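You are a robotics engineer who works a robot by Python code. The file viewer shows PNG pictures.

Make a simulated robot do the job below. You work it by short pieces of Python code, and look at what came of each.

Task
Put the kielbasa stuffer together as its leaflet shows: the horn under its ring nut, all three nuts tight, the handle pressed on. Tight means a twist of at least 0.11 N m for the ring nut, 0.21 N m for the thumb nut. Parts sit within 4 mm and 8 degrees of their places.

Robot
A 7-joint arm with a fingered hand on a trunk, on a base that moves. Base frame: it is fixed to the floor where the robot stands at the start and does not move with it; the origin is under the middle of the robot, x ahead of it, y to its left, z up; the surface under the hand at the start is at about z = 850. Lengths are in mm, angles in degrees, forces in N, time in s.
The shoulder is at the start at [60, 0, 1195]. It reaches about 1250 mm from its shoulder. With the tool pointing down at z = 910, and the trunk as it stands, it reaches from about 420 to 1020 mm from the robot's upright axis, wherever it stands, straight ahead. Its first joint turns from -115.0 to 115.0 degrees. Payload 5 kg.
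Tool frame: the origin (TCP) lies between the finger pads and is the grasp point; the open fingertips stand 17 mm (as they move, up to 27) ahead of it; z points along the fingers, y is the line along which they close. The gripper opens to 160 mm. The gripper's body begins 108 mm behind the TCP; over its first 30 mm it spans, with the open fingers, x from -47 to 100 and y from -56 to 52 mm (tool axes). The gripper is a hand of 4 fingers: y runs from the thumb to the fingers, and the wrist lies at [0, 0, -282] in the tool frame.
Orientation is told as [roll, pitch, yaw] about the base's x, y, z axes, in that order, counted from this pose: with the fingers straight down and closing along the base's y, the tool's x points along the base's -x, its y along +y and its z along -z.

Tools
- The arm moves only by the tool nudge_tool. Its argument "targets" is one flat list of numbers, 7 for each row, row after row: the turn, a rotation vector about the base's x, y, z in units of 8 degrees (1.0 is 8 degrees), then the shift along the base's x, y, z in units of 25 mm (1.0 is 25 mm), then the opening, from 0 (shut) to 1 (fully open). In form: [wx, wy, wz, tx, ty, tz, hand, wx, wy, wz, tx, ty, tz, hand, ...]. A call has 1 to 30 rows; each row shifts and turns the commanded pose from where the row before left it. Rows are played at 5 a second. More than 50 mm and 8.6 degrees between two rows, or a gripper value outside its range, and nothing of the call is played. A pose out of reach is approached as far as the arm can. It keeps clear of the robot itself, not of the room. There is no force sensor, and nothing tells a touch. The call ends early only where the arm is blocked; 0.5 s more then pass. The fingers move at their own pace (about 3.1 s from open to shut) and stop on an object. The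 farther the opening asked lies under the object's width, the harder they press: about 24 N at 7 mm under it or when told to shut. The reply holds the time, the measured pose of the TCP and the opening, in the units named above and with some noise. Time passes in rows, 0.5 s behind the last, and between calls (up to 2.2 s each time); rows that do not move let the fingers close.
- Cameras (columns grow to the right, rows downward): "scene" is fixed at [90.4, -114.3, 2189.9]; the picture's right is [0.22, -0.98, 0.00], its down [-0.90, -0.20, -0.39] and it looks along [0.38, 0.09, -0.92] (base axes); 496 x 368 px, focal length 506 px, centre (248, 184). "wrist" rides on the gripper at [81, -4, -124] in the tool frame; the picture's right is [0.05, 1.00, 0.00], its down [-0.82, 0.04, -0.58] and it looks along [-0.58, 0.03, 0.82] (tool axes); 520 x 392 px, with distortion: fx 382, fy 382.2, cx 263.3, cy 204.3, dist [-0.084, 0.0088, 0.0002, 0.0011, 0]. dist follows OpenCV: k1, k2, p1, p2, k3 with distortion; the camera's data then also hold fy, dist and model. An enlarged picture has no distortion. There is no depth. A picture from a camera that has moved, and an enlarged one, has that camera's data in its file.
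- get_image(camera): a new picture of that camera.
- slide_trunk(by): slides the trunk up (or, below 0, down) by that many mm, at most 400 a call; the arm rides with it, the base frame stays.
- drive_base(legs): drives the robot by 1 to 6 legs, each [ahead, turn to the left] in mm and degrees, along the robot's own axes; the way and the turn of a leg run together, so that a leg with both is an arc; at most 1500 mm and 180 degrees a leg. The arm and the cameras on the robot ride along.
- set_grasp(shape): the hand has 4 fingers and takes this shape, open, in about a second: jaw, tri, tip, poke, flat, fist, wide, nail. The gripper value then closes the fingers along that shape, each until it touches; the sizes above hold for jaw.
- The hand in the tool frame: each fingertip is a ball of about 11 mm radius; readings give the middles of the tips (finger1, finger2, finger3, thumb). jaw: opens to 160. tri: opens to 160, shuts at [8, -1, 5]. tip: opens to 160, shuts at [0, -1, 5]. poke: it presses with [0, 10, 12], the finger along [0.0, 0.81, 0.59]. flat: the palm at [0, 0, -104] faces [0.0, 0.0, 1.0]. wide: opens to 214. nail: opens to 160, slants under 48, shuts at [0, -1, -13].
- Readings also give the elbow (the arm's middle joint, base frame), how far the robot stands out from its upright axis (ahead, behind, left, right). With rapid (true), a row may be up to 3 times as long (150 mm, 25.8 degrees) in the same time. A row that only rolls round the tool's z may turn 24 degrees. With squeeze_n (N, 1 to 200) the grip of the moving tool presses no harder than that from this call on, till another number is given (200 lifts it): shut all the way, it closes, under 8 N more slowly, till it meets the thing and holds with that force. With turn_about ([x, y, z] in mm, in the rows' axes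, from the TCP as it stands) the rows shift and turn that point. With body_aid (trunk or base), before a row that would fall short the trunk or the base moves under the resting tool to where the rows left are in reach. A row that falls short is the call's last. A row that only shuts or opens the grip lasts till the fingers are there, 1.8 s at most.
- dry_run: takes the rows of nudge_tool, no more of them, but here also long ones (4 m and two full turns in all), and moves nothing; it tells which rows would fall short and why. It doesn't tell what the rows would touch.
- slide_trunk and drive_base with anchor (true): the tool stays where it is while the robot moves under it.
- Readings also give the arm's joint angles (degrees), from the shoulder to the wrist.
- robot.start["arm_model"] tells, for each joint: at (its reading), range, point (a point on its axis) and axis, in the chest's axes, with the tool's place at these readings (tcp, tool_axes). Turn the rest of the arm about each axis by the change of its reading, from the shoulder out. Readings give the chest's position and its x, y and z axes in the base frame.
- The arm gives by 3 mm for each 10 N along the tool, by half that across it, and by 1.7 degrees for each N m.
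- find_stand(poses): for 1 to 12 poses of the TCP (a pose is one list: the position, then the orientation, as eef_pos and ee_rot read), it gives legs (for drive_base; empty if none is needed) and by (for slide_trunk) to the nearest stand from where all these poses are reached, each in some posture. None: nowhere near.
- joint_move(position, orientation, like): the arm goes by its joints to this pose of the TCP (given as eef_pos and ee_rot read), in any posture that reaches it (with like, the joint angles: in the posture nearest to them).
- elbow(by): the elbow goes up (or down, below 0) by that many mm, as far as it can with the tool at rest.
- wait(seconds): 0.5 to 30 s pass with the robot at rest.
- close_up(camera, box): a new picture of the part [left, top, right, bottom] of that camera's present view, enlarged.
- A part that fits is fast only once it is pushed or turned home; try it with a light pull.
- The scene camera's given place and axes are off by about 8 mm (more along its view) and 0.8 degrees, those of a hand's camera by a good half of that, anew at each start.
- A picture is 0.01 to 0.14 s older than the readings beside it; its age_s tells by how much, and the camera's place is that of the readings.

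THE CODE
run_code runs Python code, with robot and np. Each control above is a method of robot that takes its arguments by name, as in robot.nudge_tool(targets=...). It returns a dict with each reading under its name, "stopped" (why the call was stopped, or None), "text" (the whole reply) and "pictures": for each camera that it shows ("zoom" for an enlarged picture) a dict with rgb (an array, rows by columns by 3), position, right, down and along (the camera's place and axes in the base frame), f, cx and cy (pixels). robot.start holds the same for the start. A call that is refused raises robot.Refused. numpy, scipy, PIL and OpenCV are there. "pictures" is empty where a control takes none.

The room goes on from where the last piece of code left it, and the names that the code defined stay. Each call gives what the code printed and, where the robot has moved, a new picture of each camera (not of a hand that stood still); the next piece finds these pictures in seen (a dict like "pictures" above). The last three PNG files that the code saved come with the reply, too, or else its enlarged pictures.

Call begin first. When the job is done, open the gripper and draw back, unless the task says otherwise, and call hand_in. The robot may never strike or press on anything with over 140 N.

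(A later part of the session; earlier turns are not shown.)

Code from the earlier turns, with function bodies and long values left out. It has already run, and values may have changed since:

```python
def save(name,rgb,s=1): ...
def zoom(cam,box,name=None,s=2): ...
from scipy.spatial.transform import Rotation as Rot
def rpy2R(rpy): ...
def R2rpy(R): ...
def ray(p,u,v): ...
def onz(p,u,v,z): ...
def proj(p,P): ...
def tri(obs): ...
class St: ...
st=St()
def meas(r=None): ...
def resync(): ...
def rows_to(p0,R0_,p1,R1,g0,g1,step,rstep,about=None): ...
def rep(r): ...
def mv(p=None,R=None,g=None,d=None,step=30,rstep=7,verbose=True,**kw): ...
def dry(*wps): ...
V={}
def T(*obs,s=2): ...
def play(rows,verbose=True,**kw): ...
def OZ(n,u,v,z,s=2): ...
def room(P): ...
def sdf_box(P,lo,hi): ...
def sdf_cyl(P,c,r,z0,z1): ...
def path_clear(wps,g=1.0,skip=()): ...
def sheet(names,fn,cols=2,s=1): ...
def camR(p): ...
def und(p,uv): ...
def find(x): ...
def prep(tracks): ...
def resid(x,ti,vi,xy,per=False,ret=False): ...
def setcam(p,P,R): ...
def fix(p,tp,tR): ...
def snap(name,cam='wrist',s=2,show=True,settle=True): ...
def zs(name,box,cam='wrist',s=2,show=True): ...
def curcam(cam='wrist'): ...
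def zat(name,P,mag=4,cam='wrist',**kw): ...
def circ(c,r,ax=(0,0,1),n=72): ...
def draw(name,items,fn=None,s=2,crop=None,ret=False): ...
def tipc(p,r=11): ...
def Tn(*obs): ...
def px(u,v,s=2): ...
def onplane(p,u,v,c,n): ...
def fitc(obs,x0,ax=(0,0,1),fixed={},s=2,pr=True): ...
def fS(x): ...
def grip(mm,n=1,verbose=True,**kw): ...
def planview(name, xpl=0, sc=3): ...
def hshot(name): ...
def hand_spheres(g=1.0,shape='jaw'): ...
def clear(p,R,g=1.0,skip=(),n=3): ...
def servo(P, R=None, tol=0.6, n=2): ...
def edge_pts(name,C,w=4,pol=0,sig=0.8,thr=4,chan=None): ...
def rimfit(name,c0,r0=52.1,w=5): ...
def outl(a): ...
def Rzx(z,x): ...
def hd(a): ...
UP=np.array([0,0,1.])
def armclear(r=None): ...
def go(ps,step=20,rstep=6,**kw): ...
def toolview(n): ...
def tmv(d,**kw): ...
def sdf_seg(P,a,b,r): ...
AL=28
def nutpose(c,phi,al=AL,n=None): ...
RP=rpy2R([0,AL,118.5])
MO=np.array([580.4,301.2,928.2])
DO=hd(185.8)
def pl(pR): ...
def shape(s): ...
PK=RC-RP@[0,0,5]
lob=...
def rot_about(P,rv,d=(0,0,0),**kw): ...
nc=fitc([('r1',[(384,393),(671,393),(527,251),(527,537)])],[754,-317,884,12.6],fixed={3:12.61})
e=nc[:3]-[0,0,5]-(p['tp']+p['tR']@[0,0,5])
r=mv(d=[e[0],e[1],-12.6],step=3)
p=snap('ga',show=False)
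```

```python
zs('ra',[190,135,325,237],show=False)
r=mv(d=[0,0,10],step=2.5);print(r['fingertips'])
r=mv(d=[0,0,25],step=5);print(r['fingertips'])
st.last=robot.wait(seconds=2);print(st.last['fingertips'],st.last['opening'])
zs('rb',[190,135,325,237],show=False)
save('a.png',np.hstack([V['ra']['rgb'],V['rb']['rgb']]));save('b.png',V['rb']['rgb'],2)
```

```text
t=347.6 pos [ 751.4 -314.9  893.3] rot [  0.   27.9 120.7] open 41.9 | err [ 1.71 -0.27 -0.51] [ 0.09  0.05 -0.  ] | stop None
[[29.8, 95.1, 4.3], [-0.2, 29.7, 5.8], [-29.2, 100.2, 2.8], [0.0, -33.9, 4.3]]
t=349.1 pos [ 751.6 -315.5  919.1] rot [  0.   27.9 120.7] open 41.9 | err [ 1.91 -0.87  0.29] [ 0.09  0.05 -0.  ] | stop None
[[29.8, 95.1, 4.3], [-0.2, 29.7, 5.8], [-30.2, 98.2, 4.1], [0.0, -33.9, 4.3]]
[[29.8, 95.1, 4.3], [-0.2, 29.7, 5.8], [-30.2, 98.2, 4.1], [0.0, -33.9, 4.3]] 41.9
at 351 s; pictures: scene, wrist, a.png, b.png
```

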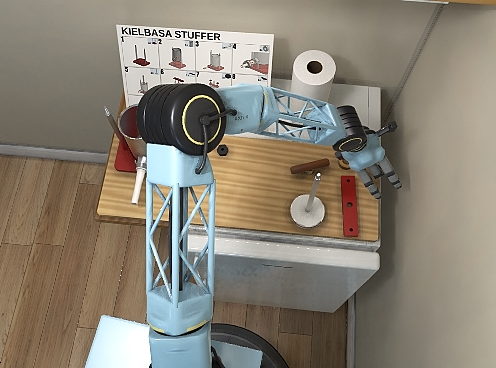

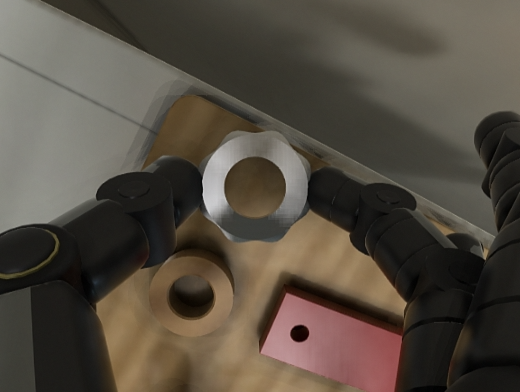

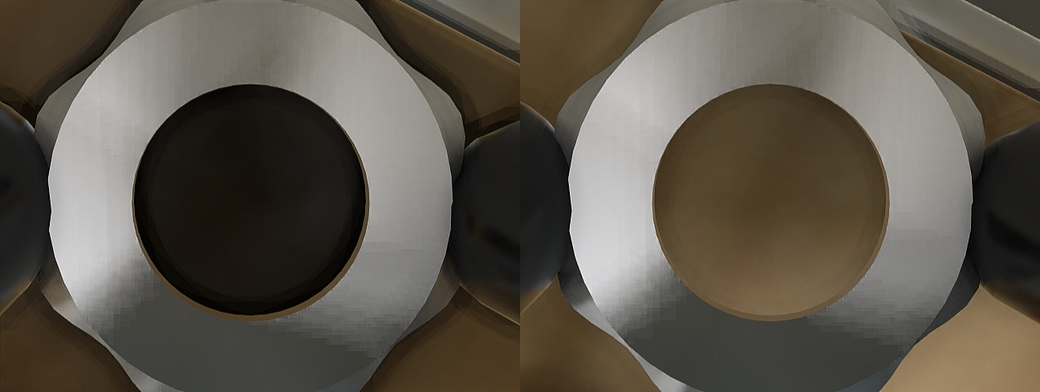

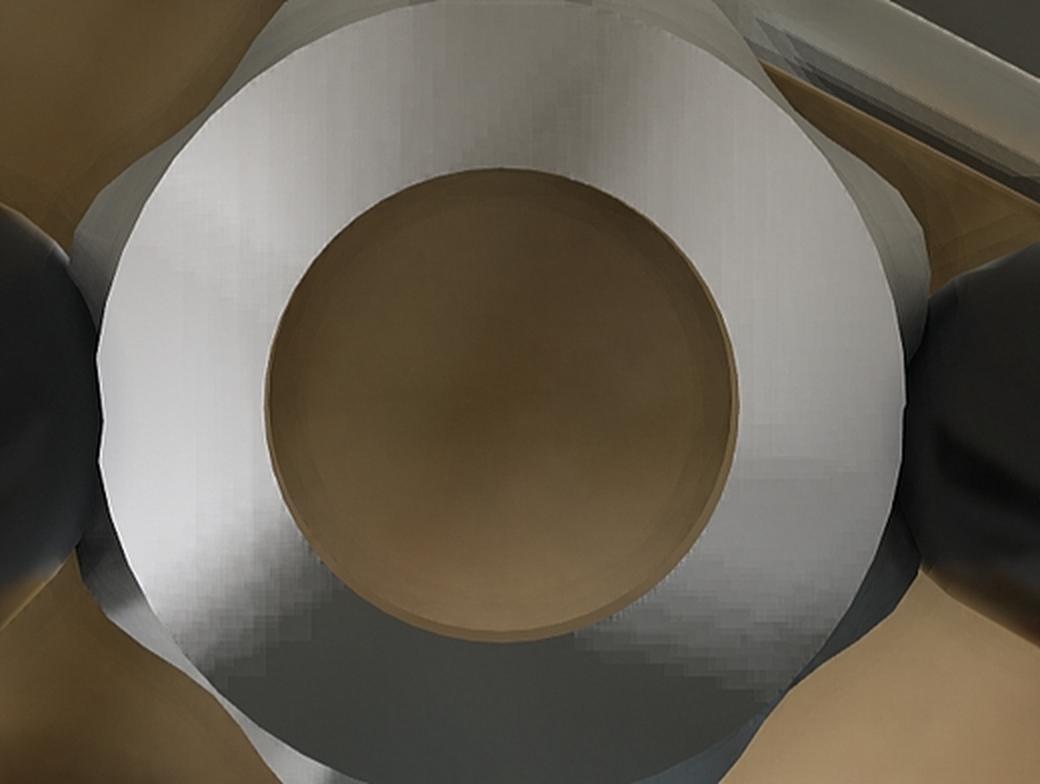

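```python
nT=V['ra']['tR'].T@UP;print(nT)
nf=fitc([(toolview('rb'),[(265,405),(739,405),(502,167),(502,642),(335,237),(670,238),(335,573),(669,573)])],[2,-1,0,12.61],ax=nT,fixed={3:12.61})
ps=[(PK+[0,0,120],RP),([730,-310,1090],RP),([670,-280,1190],[0,20,118.5]),([610,-100,1205],[0,0,118.5]),([540,80,1200],[0,0,40]),([530,160,1080],[0,-10,5.8])]
path_clear(ps,g=42/160);r=dry(*ps)
if 'every row' in r['text'] and go(ps,step=15,rstep=5):
    r=robot.drive_base(legs=[[-170,0]],anchor=True);st.last=r;print(r['text']);rep(r)
```

```text
[ 0.47  0.01 -0.88]
[ 2.05 -0.97  1.45 12.61] rms 0.03
[ 753.18 -314.94 1003.41] [(37, 'board', 11), (37, 'holder', 21), (46, 'rwall', 16)]
[ 730. -310. 1090.] [(50, 'rwall', 16), (98, 'plunger', 3), (107, 'towel', 23)]
[ 670. -280. 1190.] [(57, 'rwall', 16), (75, 'shelf', 0), (103, 'plunger', 3)]
[ 610. -100. 1205.] [(51, 'plunger', 11), (74, 'shelf', 0), (90, 'rwall', 16)]
[ 540.   80. 1200.] [(66, 'plunger', 11), (75, 'shelf', 0), (201, 'postR', 6)]
[ 530.  160. 1080.] [(68, 'barrel', 6), (110, 'postR', 7), (125, 'postL', 6)]
every row is in reach
fingertips at the last pose, as now bent (base frame): [[492.0, 252.0, 1071.0], [529.0, 190.0, 1074.0], [551.0, 261.0, 1081.0], [535.0, 126.0, 1076.0]]
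t=352.7 pos [ 755.2 -316.1 1003.6] rot [  0.   27.8 118.8] open 41.9 | err [ 2.02 -1.16  0.19] [0.18 0.1  0.3 ] | stop None
    elbow [453.3, 123.5, 1483.1] [-22.6, 52.4, -58.3, 103.2, -129.4, -29.1, -85.1] [(107, 'plunger'), (136, 'shelf'), (189, 'towel')]
t=354.4 pos [ 730.3 -311.  1090.5] rot [  0.1  28.  118.8] open 41.9 | err [ 0.3 -1.   0.5] [-0.04  0.08  0.25] | stop None
    elbow [411.3, 140.4, 1526.9] [-28.0, 46.8, -66.5, 104.9, -134.8, -34.9, -83.5] [(111, 'shelf'), (168, 'plunger'), (201, 'rwall')]
t=356.7 pos [ 671.8 -278.7 1190.2] rot [ -0.2  20.4 118.9] open 41.9 | err [1.8 1.3 0.2] [-0.26 -0.36  0.47] | stop None
    elbow [339.0, 145.3, 1584.5] [-35.5, 37.8, -76.7, 105.8, -143.4, -49.3, -81.3] [(79, 'shelf'), (208, 'rwall'), (268, 'plunger')]
t=359.7 pos [ 611.1 -100.3 1206. ] rot [  0.1   0.1 118.6] open 41.9 | err [ 1.1 -0.3  1. ] [-0.14  0.04  0.1 ] | stop None
    elbow [264.8, 178.5, 1617.2] [-50.3, 31.5, -80.5, 108.6, -146.7, -69.1, -70.2] [(77, 'shelf'), (302, 'rwall'), (304, 'plunger')]
t=363.3 pos [ 540.1   79.1 1199.4] rot [-0.1  0.1 40.4] open 41.9 | err [ 0.1 -0.9 -0.6] [-0.14  0.01  0.4 ] | stop None
    elbow [183.9, 372.7, 1508.3] [-77.8, 52.8, -104.8, 118.7, -129.3, -83.5, 6.1] [(127, 'shelf'), (366, 'plunger'), (367, 'postR')]
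t=365.7 pos [ 529.4  160.1 1081.1] rot [-0.3 -9.7  5.9] open 41.5 | err [-0.6  0.1  1.1] [-0.32  0.27  0.05] | stop None
    elbow [131.4, 456.9, 1400.5] [-86.8, 66.8, -100.9, 130.9, -107.1, -76.4, 38.0] [(210, 'shelf'), (264, 'postR'), (301, 'barrel')]
clock: 369.8
eef_pos: [531.2, 157.4, 1081.3]
ee_rot: [-0.4, -9.9, 5.7]
opening: 41.7
shape: tip
fingertips: [[29.8, 95.1, 4.3], [-0.3, 28.7, 5.2], [-29.8, 95.3, 5.4], [0.7, -34.8, 3.9]]
joint angles: [-68.7, 68.4, -92.3, 108.4, -104.3, -78.1, 43.8]
elbow: [100.9, 415.0, 1383.6]
trunk travel left (down, up): [-551.0, 439.0]
robot x, y, heading: [-168.8, 1.1, -0.6]
stands out: [734.0, 310.0, 511.0, 350.0]
chest position: [-169.0, -0.0, 1195.6]
chest axes: [[1.0, -0.0049, -0.0003], [0.0049, 1.0, -0.0003], [0.0003, 0.0003, 1.0]]
t=369.8 pos [ 531.2  157.4 1081.3] rot [-0.4 -9.9  5.7] open 41.7 | err [ 1.2 -2.6  1.3] [-0.4   0.06 -0.17] | stop None
at 370 s; pictures: scene, wrist
```

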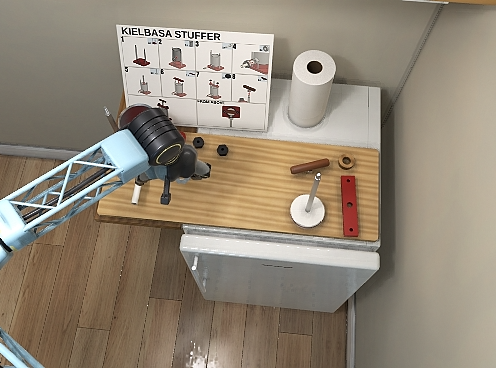

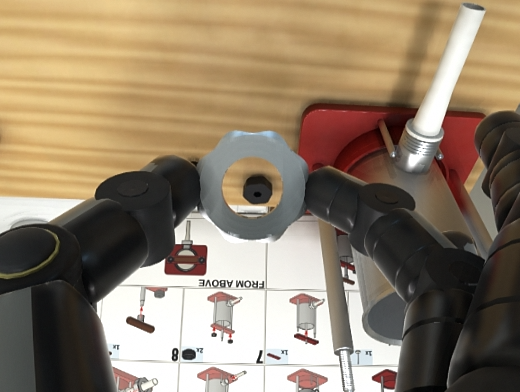

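```python
r=mv(d=[0,0,1]);p=snap('t',show=False)
draw('t',[circ(MO+DO*100.3,8.4,DO),circ(MO+DO*3,15.76,DO),np.array([[602.8,282.4,936.1]]),circ([668.9,238.9,1081.8],7),np.array([[716.6,180.7,884]])])
NF=np.array([2.05,-0.97,1.45])
def npose(s,phi,off=(0,0,0),al=AL):
    R=nutpose(MO,phi,al)[1];return MO+DO*s+np.array(off)-R@NF,R
ps=[([470,230,1020],[0,-35,5.8]),npose(136,0,[0,0,50]),npose(136,0)]
path_clear(ps,g=42/160);r=dry(*ps,npose(20,0),npose(20,-20),npose(8,50),npose(8,-10))
```

```text
t=370.2 pos [ 529.8  157.6 1082.2] rot [ -0.4 -10.    5.7] open 41.7 | err [-0.2 -2.4  1.2] [-0.39 -0.04 -0.17] | stop None
[ 470.  230. 1020.] [(69, 'barrel', 6), (73, 'horn', 11), (110, 'postR', 7)]
[444.68 288.39 980.69] [(48, 'horn', 11), (91, 'board', 16), (128, 'barrel', 6)]
[444.68 288.39 930.69] [(28, 'horn', 21), (48, 'board', 16), (138, 'plate', 11)]
every row is in reach
fingertips at the last pose, as now bent (base frame): [[553.0, 385.0, 888.0], [574.0, 326.0, 925.0], [581.0, 397.0, 940.0], [579.0, 264.0, 937.0]]
at 371 s; pictures: scene, wrist, t.png
```

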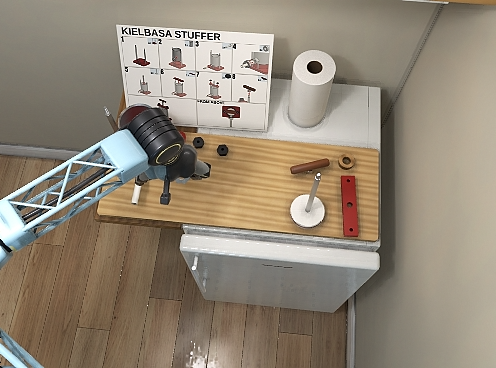

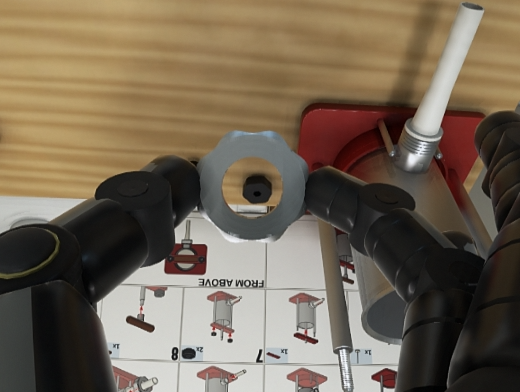

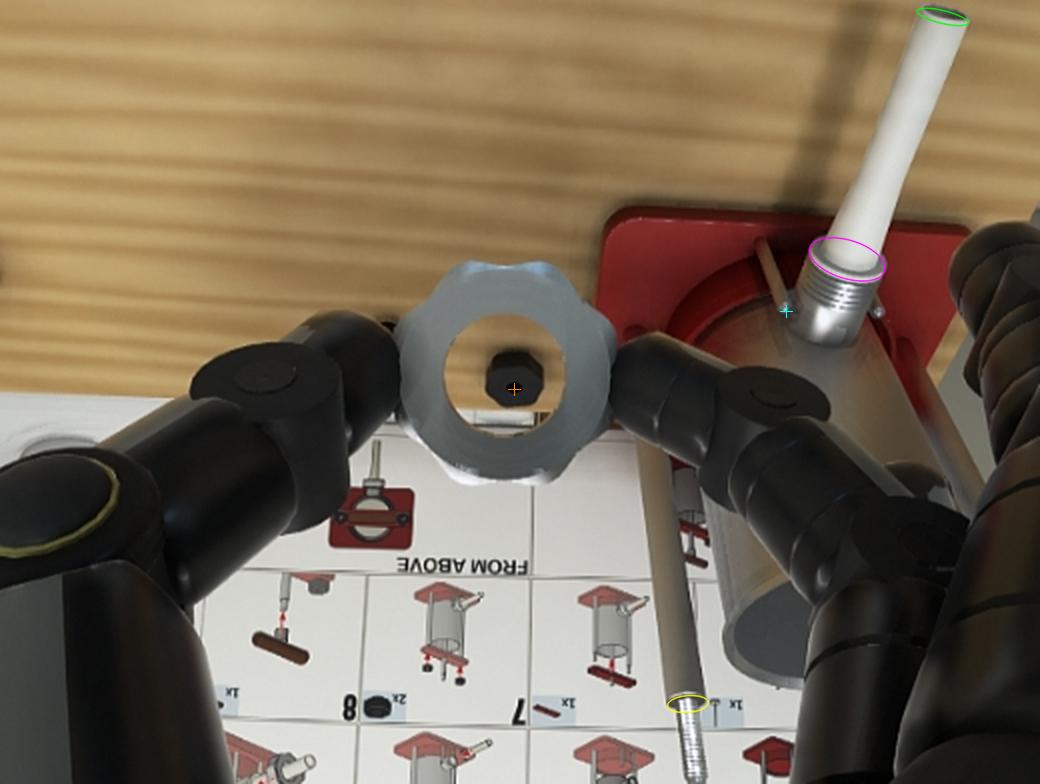

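```python
go(ps,step=12,rstep=4)
p=snap('t');zs('rb',[180,115,335,232+20])
```

```text
t=373.6 pos [ 470.5  227.1 1023.7] rot [ -0.3 -35.    5.8] open 41.7 | err [ 0.5 -2.9  3.7] [-0.24 -0.02 -0.17] | stop None
    elbow [-58.4, 479.7, 1327.7] [-89.6, 75.3, -89.9, 131.8, -71.4, -58.2, 31.8] [(315, 'horn'), (316, 'barrel'), (328, 'postR')]
t=381.6 pos [444.3 283.5 982.1] rot [  0.4 -61.8   5.1] open 41.7 | err [-0.38 -4.89  1.41] [ 0.17  0.22 -0.35] | stop None
    elbow [-54.6, 411.9, 1473.3] [-87.2, 53.1, -51.9, 140.2, 15.9, -40.8, -46.6] [(281, 'horn'), (295, 'fridge'), (308, 'board')]
t=383.0 pos [443.2 285.2 933.3] rot [ -0.7 -61.9   6.1] open 41.7 | err [-1.48 -3.19  2.61] [-0.34  0.07 -0.32] | stop None
    elbow [-39.1, 444.2, 1419.4] [-85.3, 59.8, -47.6, 138.4, 19.1, -44.1, -44.2] [(258, 'horn'), (261, 'fridge'), (277, 'board')]
at 383 s; pictures: scene, wrist, t.png, rb.png
```

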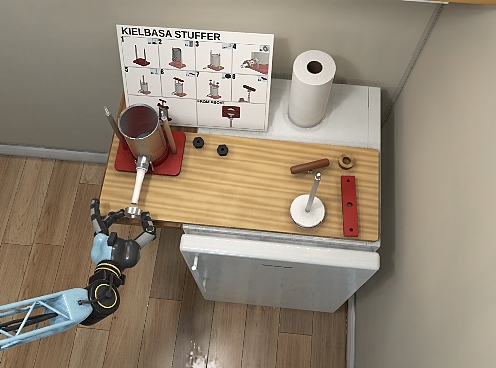

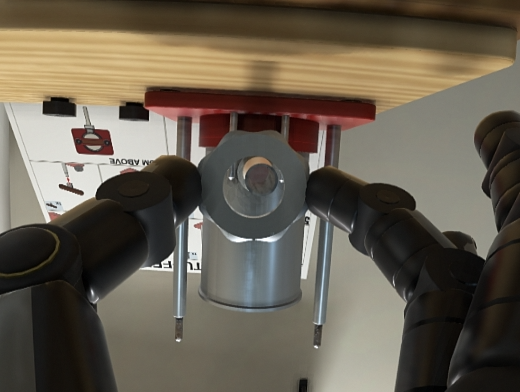

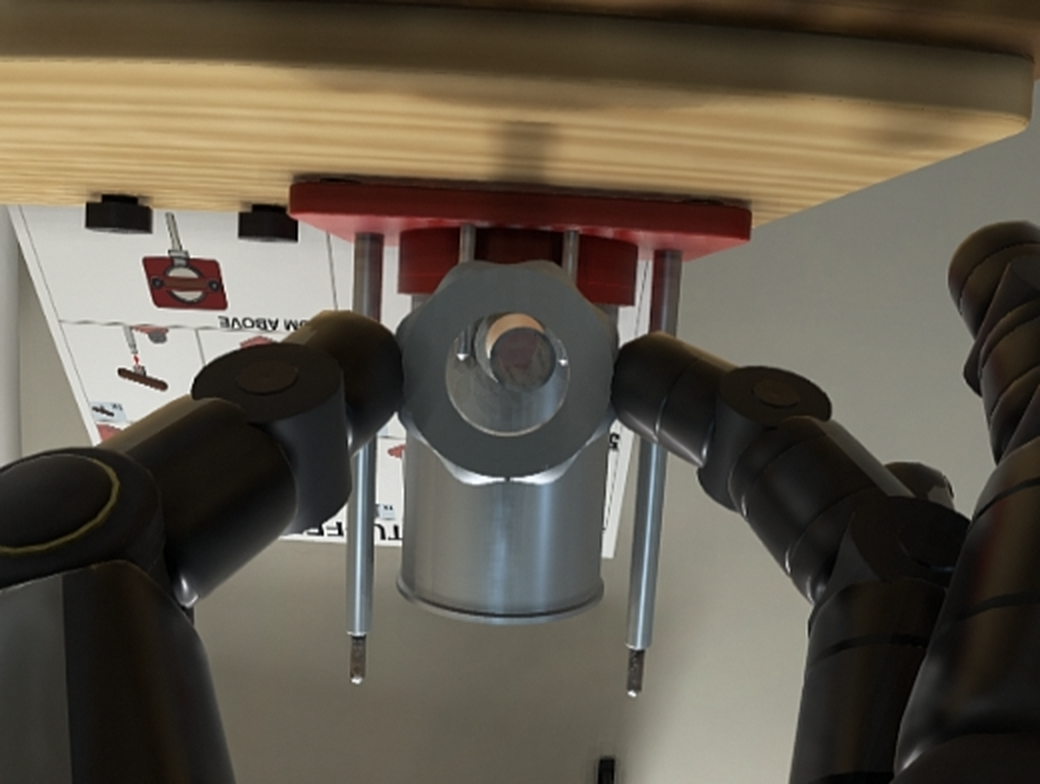

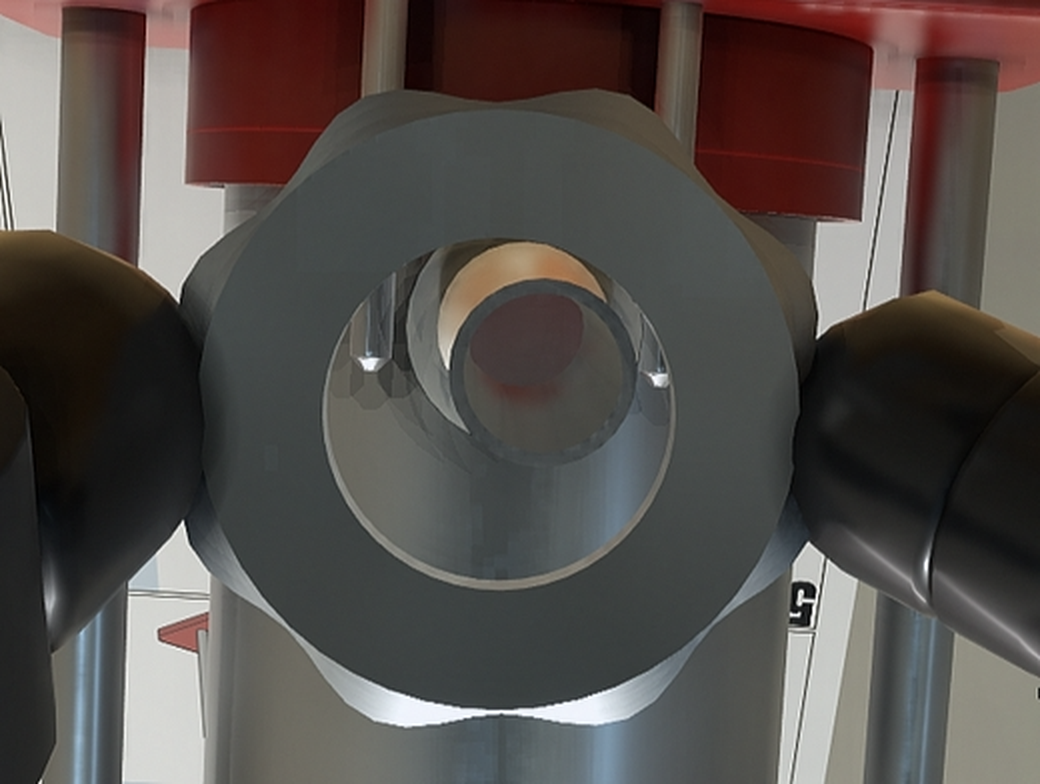

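```python
def pts_circle(cx,cy,rx,ry): return [(cx-rx,cy),(cx+rx,cy),(cx,cy-ry),(cx,cy+ry)]
n=toolview('rb')
nf=fitc([(n,[(322,413),(677,413),(500,237),(500,590)])],[2,-1,0,12.61],ax=nT,fixed={3:12.61})
tp,tR=p['tp'],p['tR'];dT=tR.T@DO;print('horn axis in tool',dT,'nut',nT)
tipT=tR.T@(MO+DO*100.3-tp);print('tip predicted',tipT)
o,d=ray(V[n],*px(543,371));tipS=o+d*((tipT-o)@nT)/(d@nT);print('tip seen',tipS)
e=tipS-nf[:3];e-=dT*(e@dT);print('lateral offset (base)',tR@e)
zat('s',MO+DO*120,6,'scene')
```

```text
[ 2.61 -1.52  0.93 12.61] rms 0.02
horn axis in tool [ 0.47 -0.01 -0.88] nut [ 0.47  0.01 -0.88]
tip predicted [-14.32   2.75  35.75]
tip seen [-14.63   2.68  35.58]
lateral offset (base) [-0.4   3.94 -1.13]
at 383 s; pictures: s.png
```

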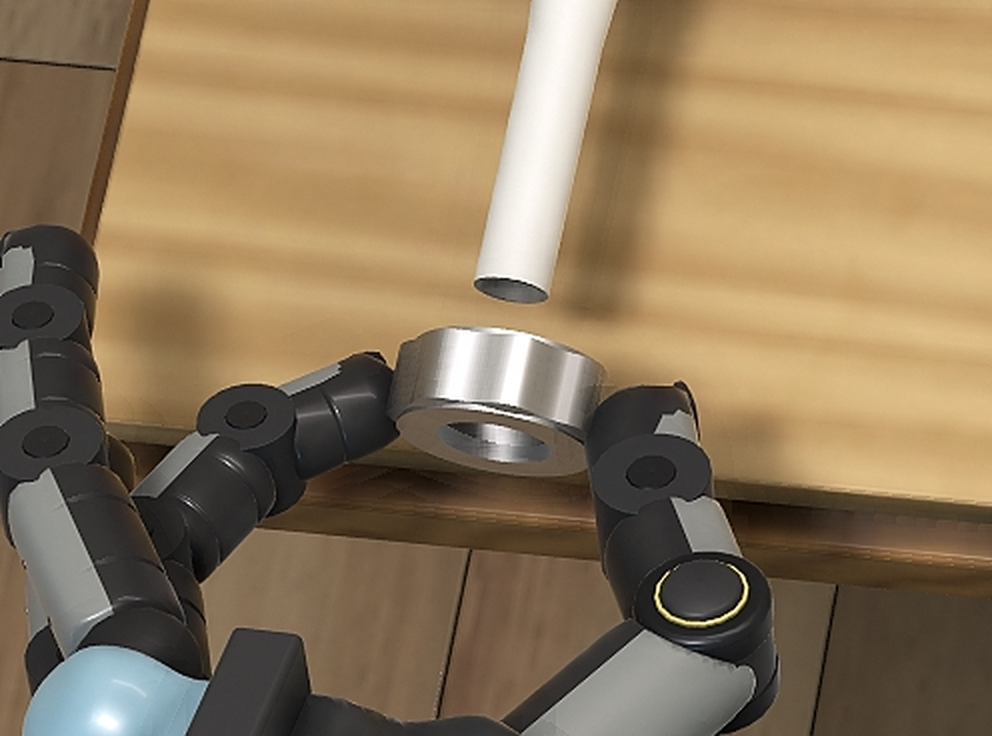

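```python
NF=nf[:3].copy()
c=tp+tR@NF;nW=tR@nT
im=draw('s',[circ(c,12.6,nW),circ(c,21.8,nW),circ(c-nW*18.5,22,nW),circ(MO+DO*100.3,8.4,DO)],ret=True,crop=(350,240,650,520));save('a.png',im,3)
st.p=tp.copy();st.R=tR.copy()
r=mv(*npose(136,0),step=2)
r=mv(*npose(105,0),step=4);p=snap('t',show=False);zs('z0',[180,115,335,252],show=False)
c=p['tp']+p['tR']@NF-MO;print('s',c@DO,'lat',c-DO*(c@DO))
r=mv(*npose(45,0),step=5);p=snap('t',show=False);zs('z1',[180,115,335,252],show=False)
c=p['tp']+p['tR']@NF-MO;print('s',c@DO,'lat',c-DO*(c@DO))
sheet(['z0','z1'],'b.png')
zat('s',MO+DO*30,6,'scene')
```

```text
t=384.5 pos [447.7 288.8 930.7] rot [  0.2 -62.2   5.4] open 41.7 | err [ 2.35 -0.21 -0.24] [ 0.11 -0.19 -0.22] | stop None
t=386.5 pos [478.9 293.2 930.8] rot [  0.1 -62.2   5.5] open 41.7 | err [ 2.71  1.06 -0.14] [ 0.07 -0.19 -0.21] | stop None
s 103.61972989008464 lat [ 0.01 -0.1  -0.85]
t=389.9 pos [537.1 298.6 933.1] rot [  0.1 -62.2   5.5] open 41.3 | err [1.22 0.4  2.16] [ 0.07 -0.19 -0.21] | stop None
s 44.342782130463156 lat [-0.08  0.76  0.8 ]
at 390 s; pictures: scene, wrist, a.png, b.png, s.png
```

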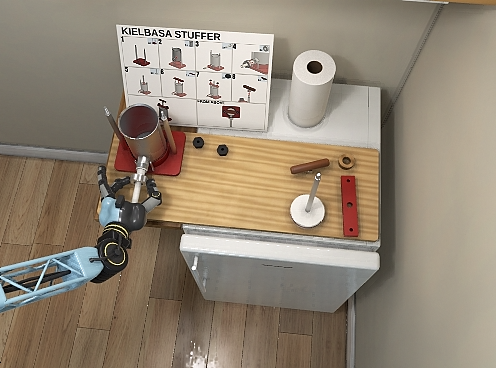

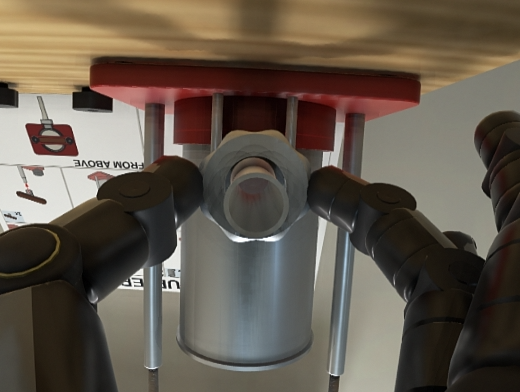

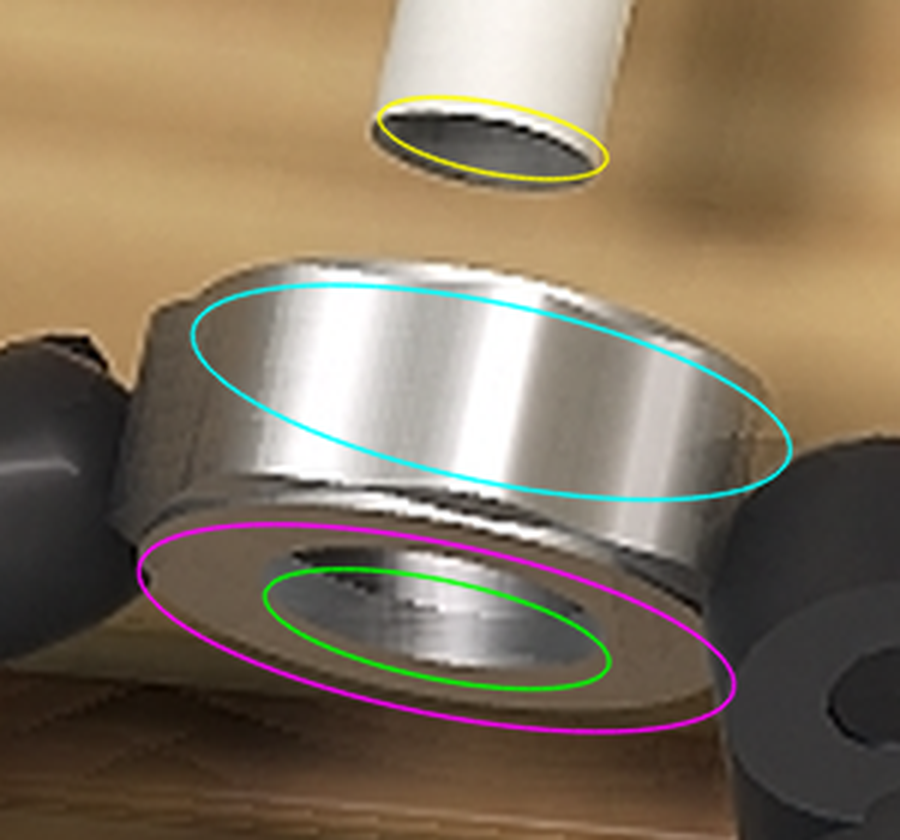

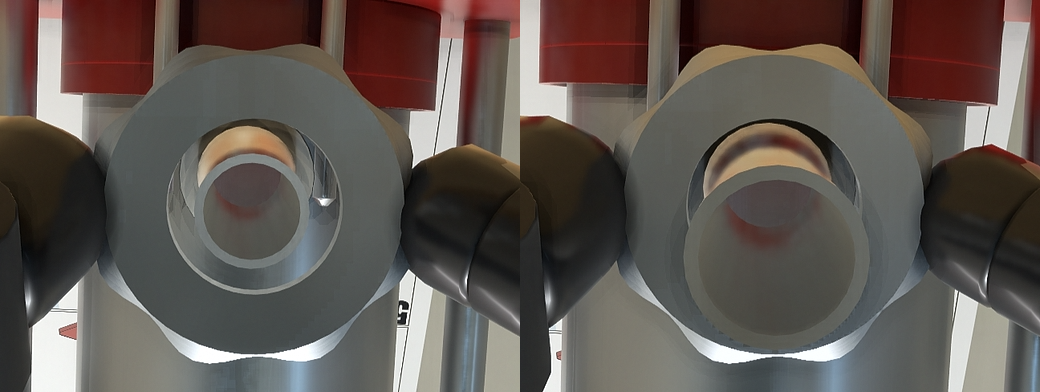

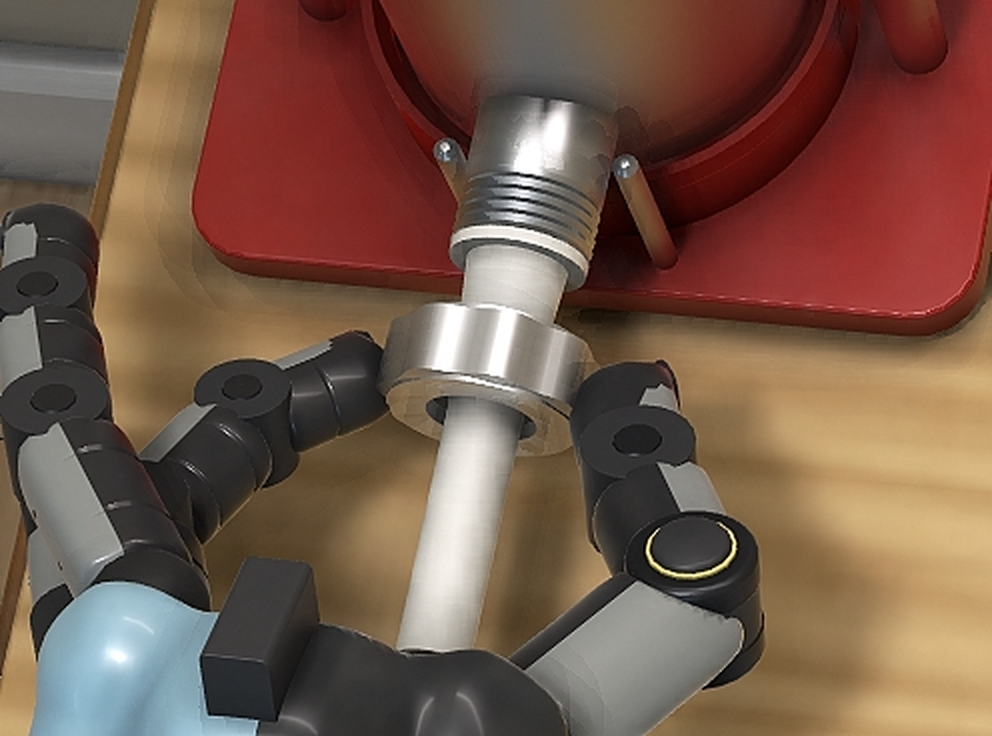

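```python
OFF=np.zeros(3)
def nstate(name='t'):
    p=snap(name,show=False);c=p['tp']+p['tR']@NF-MO;print('   s %.1f'%(c@DO),'lat',c-DO*(c@DO),'open',st.last['opening']);return p
r=mv(*npose(26,0,[0,-0.4,-0.3]),step=3);p=nstate()
zs('z0',[180,125,335,262])
zat('s',MO+DO*20,6,'scene',show=False)
c=p['tp']+p['tR']@NF
draw('z0',[circ(MO+DO*100.3,8.5,DO),circ(c,12.61,DO),circ(MO+DO*3,11.3,DO)],fn='a.png')
save('b.png',V['s']['rgb'][30:250,150:400],4)
```

```text
t=392.0 pos [557.9 299.4 929.6] rot [  0.1 -62.2   5.5] open 41.3 | err [ 3.12 -0.32 -1.04] [ 0.07 -0.19 -0.21] | stop None
   s 23.2 lat [ 0.08 -0.78 -1.03] open 41.3
at 393 s; pictures: scene, wrist, z0.png, a.png, b.png
```

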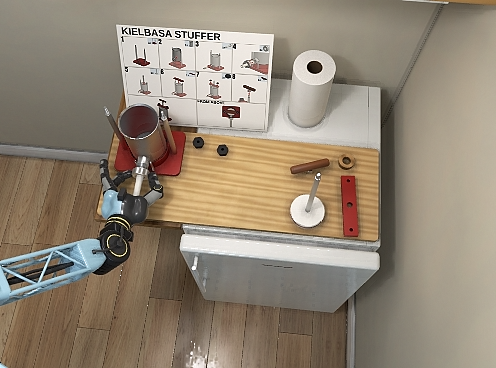

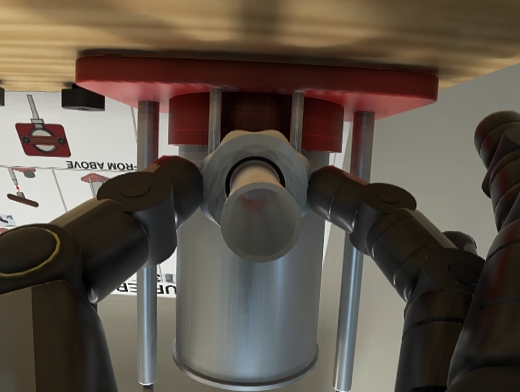

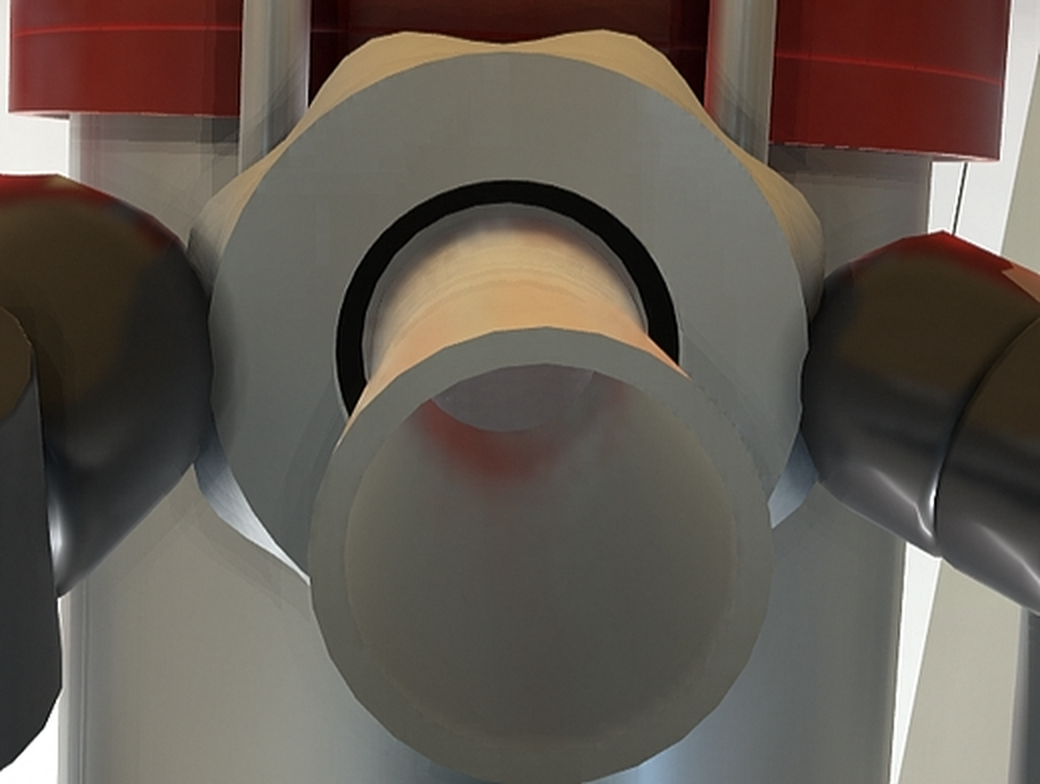

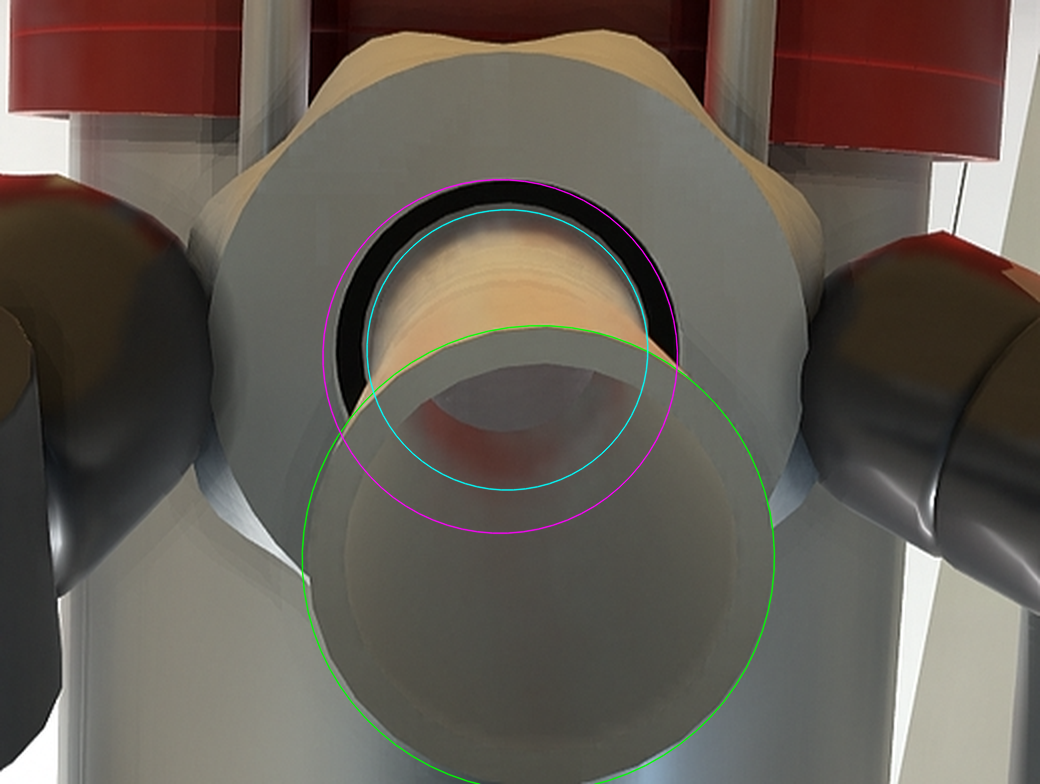

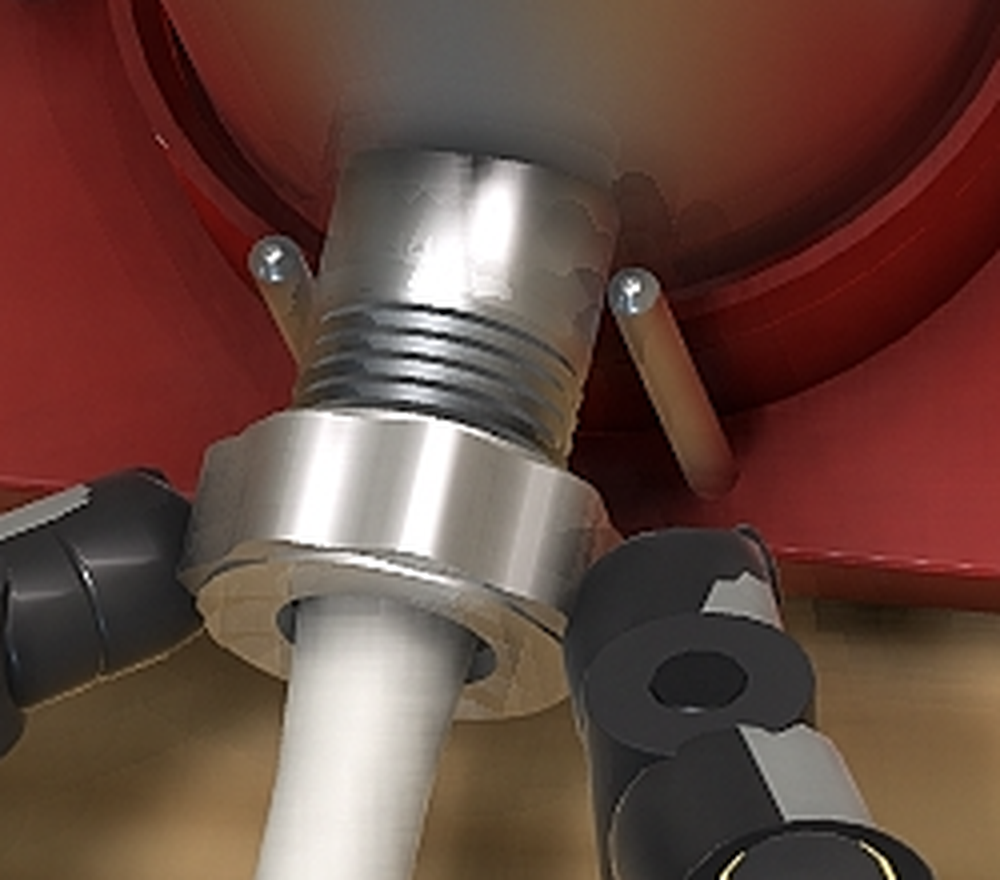

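```python
OFF=np.array([0,0.0,0.3])
r=mv(*npose(26,-10,OFF),step=2,rstep=3);nstate()
ims=[]
def sview(name):
    p=zat(name,MO+DO*5,6,'scene',show=False);return p['rgb'][70:270,150:370]
for s_ in (23,21,19,17):
    r=mv(*npose(s_,-10,OFF),step=1,verbose=False);print(s_,end='');nstate();ims.append(sview('s'))
save('a.png',np.hstack(ims),1.5)
zs('z0',[180,125,335,262])
```

```text
t=393.8 pos [557.9 299.6 931.7] rot [-20.6 -60.4  23.7] open 41.3 | err [ 3.16 -0.97  0.77] [-0.01  0.   -0.2 ] | stop None
   s 23.9 lat [ 0.04 -0.44  0.85] open 41.3
23   s 21.9 lat [ 0.   -0.02 -0.13] open 41.3
21   s 20.3 lat [ 0.01 -0.12  0.98] open 41.3
19   s 17.3 lat [-0.03  0.3   0.49] open 41.2
17   s 17.9 lat [-0.14  1.35  0.98] open 41.2
at 400 s; pictures: scene, wrist, a.png, z0.png
```

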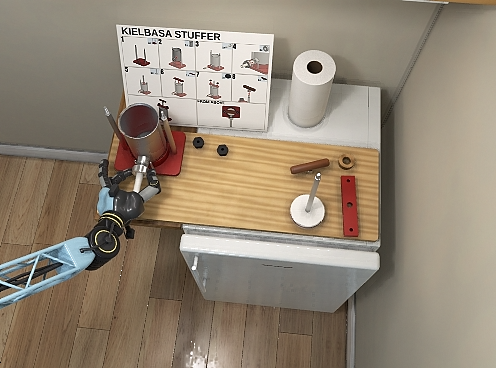

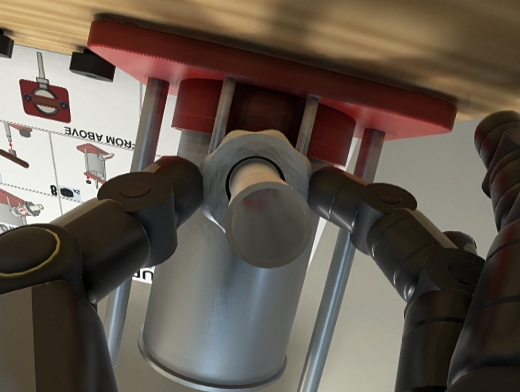

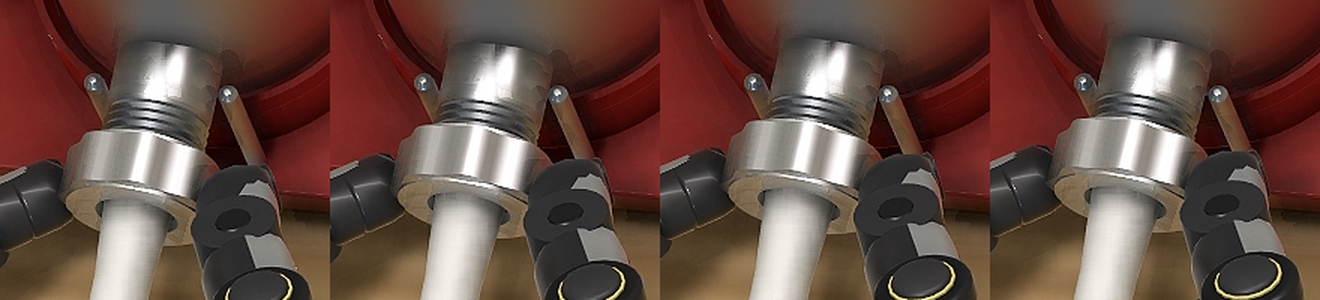

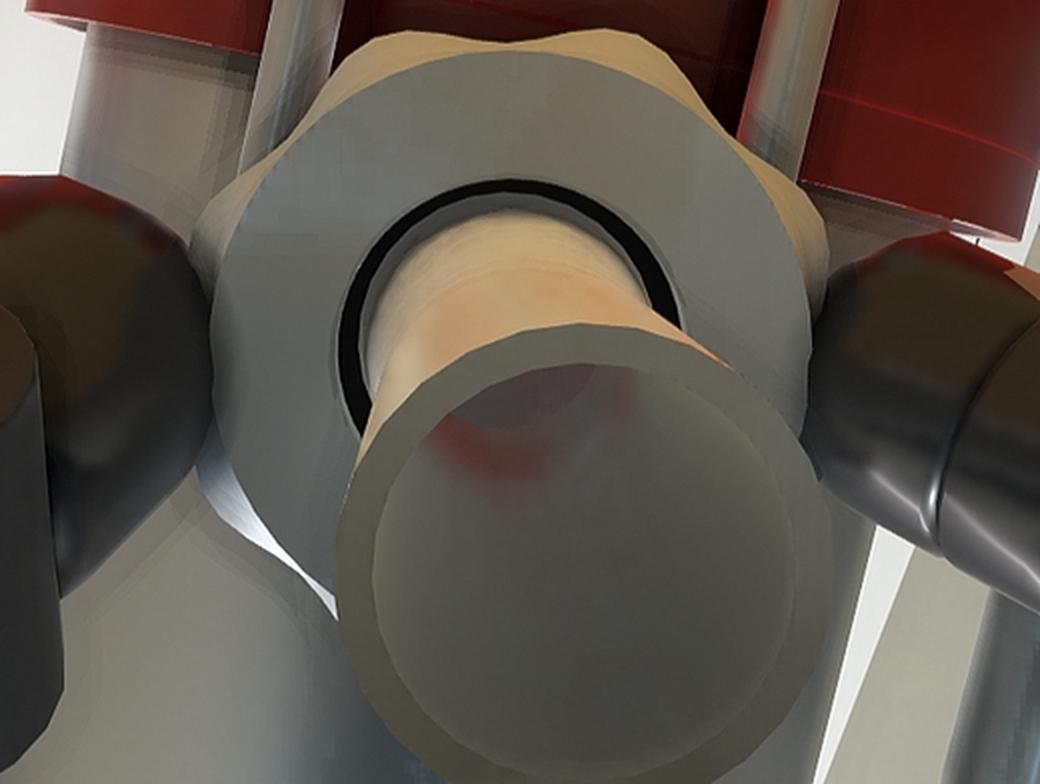

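```python
def path_rows(poses,g):
    rows=[];p,R=st.p,st.R
    for p1,R1 in poses:
        rows+=rows_to(p,R,p1,R1,g,g,45,8.4);p,R=p1,R1
    return rows
def stroke(s0,s1,f0,f1,off,al=AL,dphi=4,**kw):
    n=int(np.ceil(abs(f1-f0)/dphi));ts=np.arange(1,n+1)/n
    return play(path_rows([npose(s0+(s1-s0)*t,f0+(f1-f0)*t,off,al) for t in ts],st.g),**kw)
ims=[sview('s')]
r=stroke(17,16.5,-10,20,OFF);nstate();ims.append(sview('s'));zs('z1',[180,125,335,262],show=False)
r=stroke(16.5,16.2,20,48,OFF);nstate();ims.append(sview('s'));zs('z2',[180,125,335,262],show=False)
print(r['joint angles'],r['fingertips'])
save('a.png',np.hstack(ims),1.5);sheet(['z0','z1','z2'],'b.png')
```

```text
t=401.8 pos [564.7 300.  931.9] rot [ 37.7 -56.1 -26.9] open 41.2 | err [ 0.36 -0.06  0.31] [-0.06 -0.01 -0.02] | stop None
   s 16.6 lat [ 0.01 -0.1   0.39] open 41.2
t=404.1 pos [565.6 297.1 933. ] rot [ 67.2 -36.2 -48.6] open 41.2 | err [ 0.81 -1.49  1.54] [ 0.07 -0.06  0.08] | stop None
   s 15.8 lat [ 0.14 -1.39  1.48] open 41.2
[-48.7, 56.3, -29.2, 127.5, -4.4, -72.1, -13.1] [[29.8, 95.1, 4.3], [0.2, 30.2, 6.3], [-29.8, 95.3, 5.4], [0.0, -34.1, 4.8]]
at 405 s; pictures: scene, wrist, a.png, b.png
```

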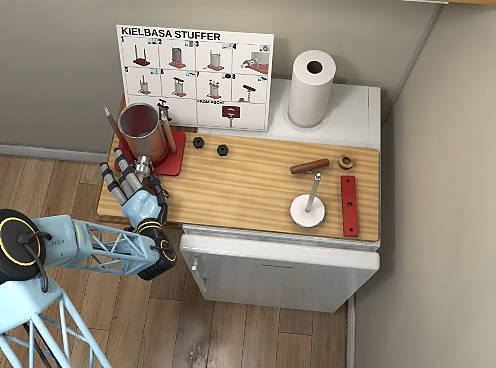

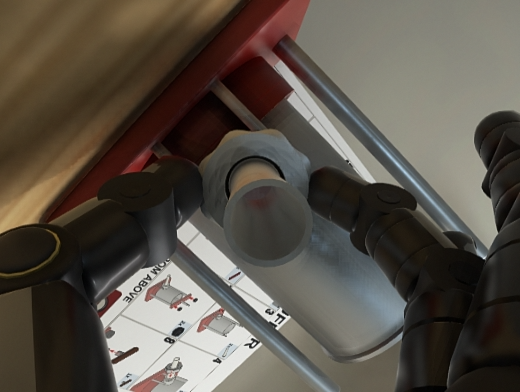

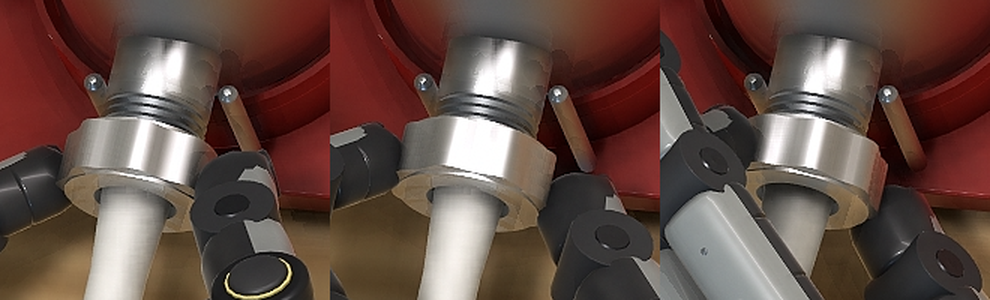

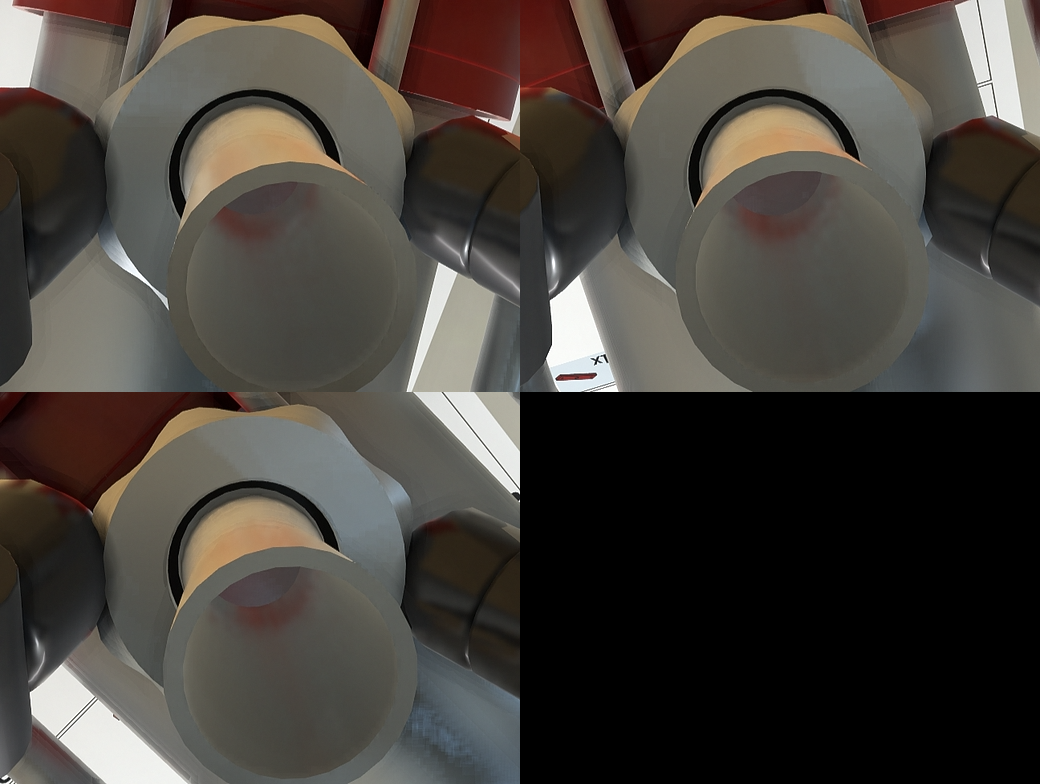

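```python
ims=[sview('s')]
r=mv(*npose(18.5,48,OFF),step=1,verbose=False);nstate();ims.append(sview('s'));zs('y1',[180,125,335,262],show=False)
r=mv(*npose(20.5,48,OFF),step=1,verbose=False);nstate();ims.append(sview('s'));zs('y2',[180,125,335,262],show=False)
save('a.png',np.hstack(ims),1.5);sheet(['z2','y1','y2'],'b.png')
```

```text
s 16.0 lat [ 0.11 -1.12  0.53] open 41.2
   s 17.3 lat [ 0.11 -1.11 -0.01] open 41.2
at 407 s; pictures: scene, wrist, a.png, b.png
```

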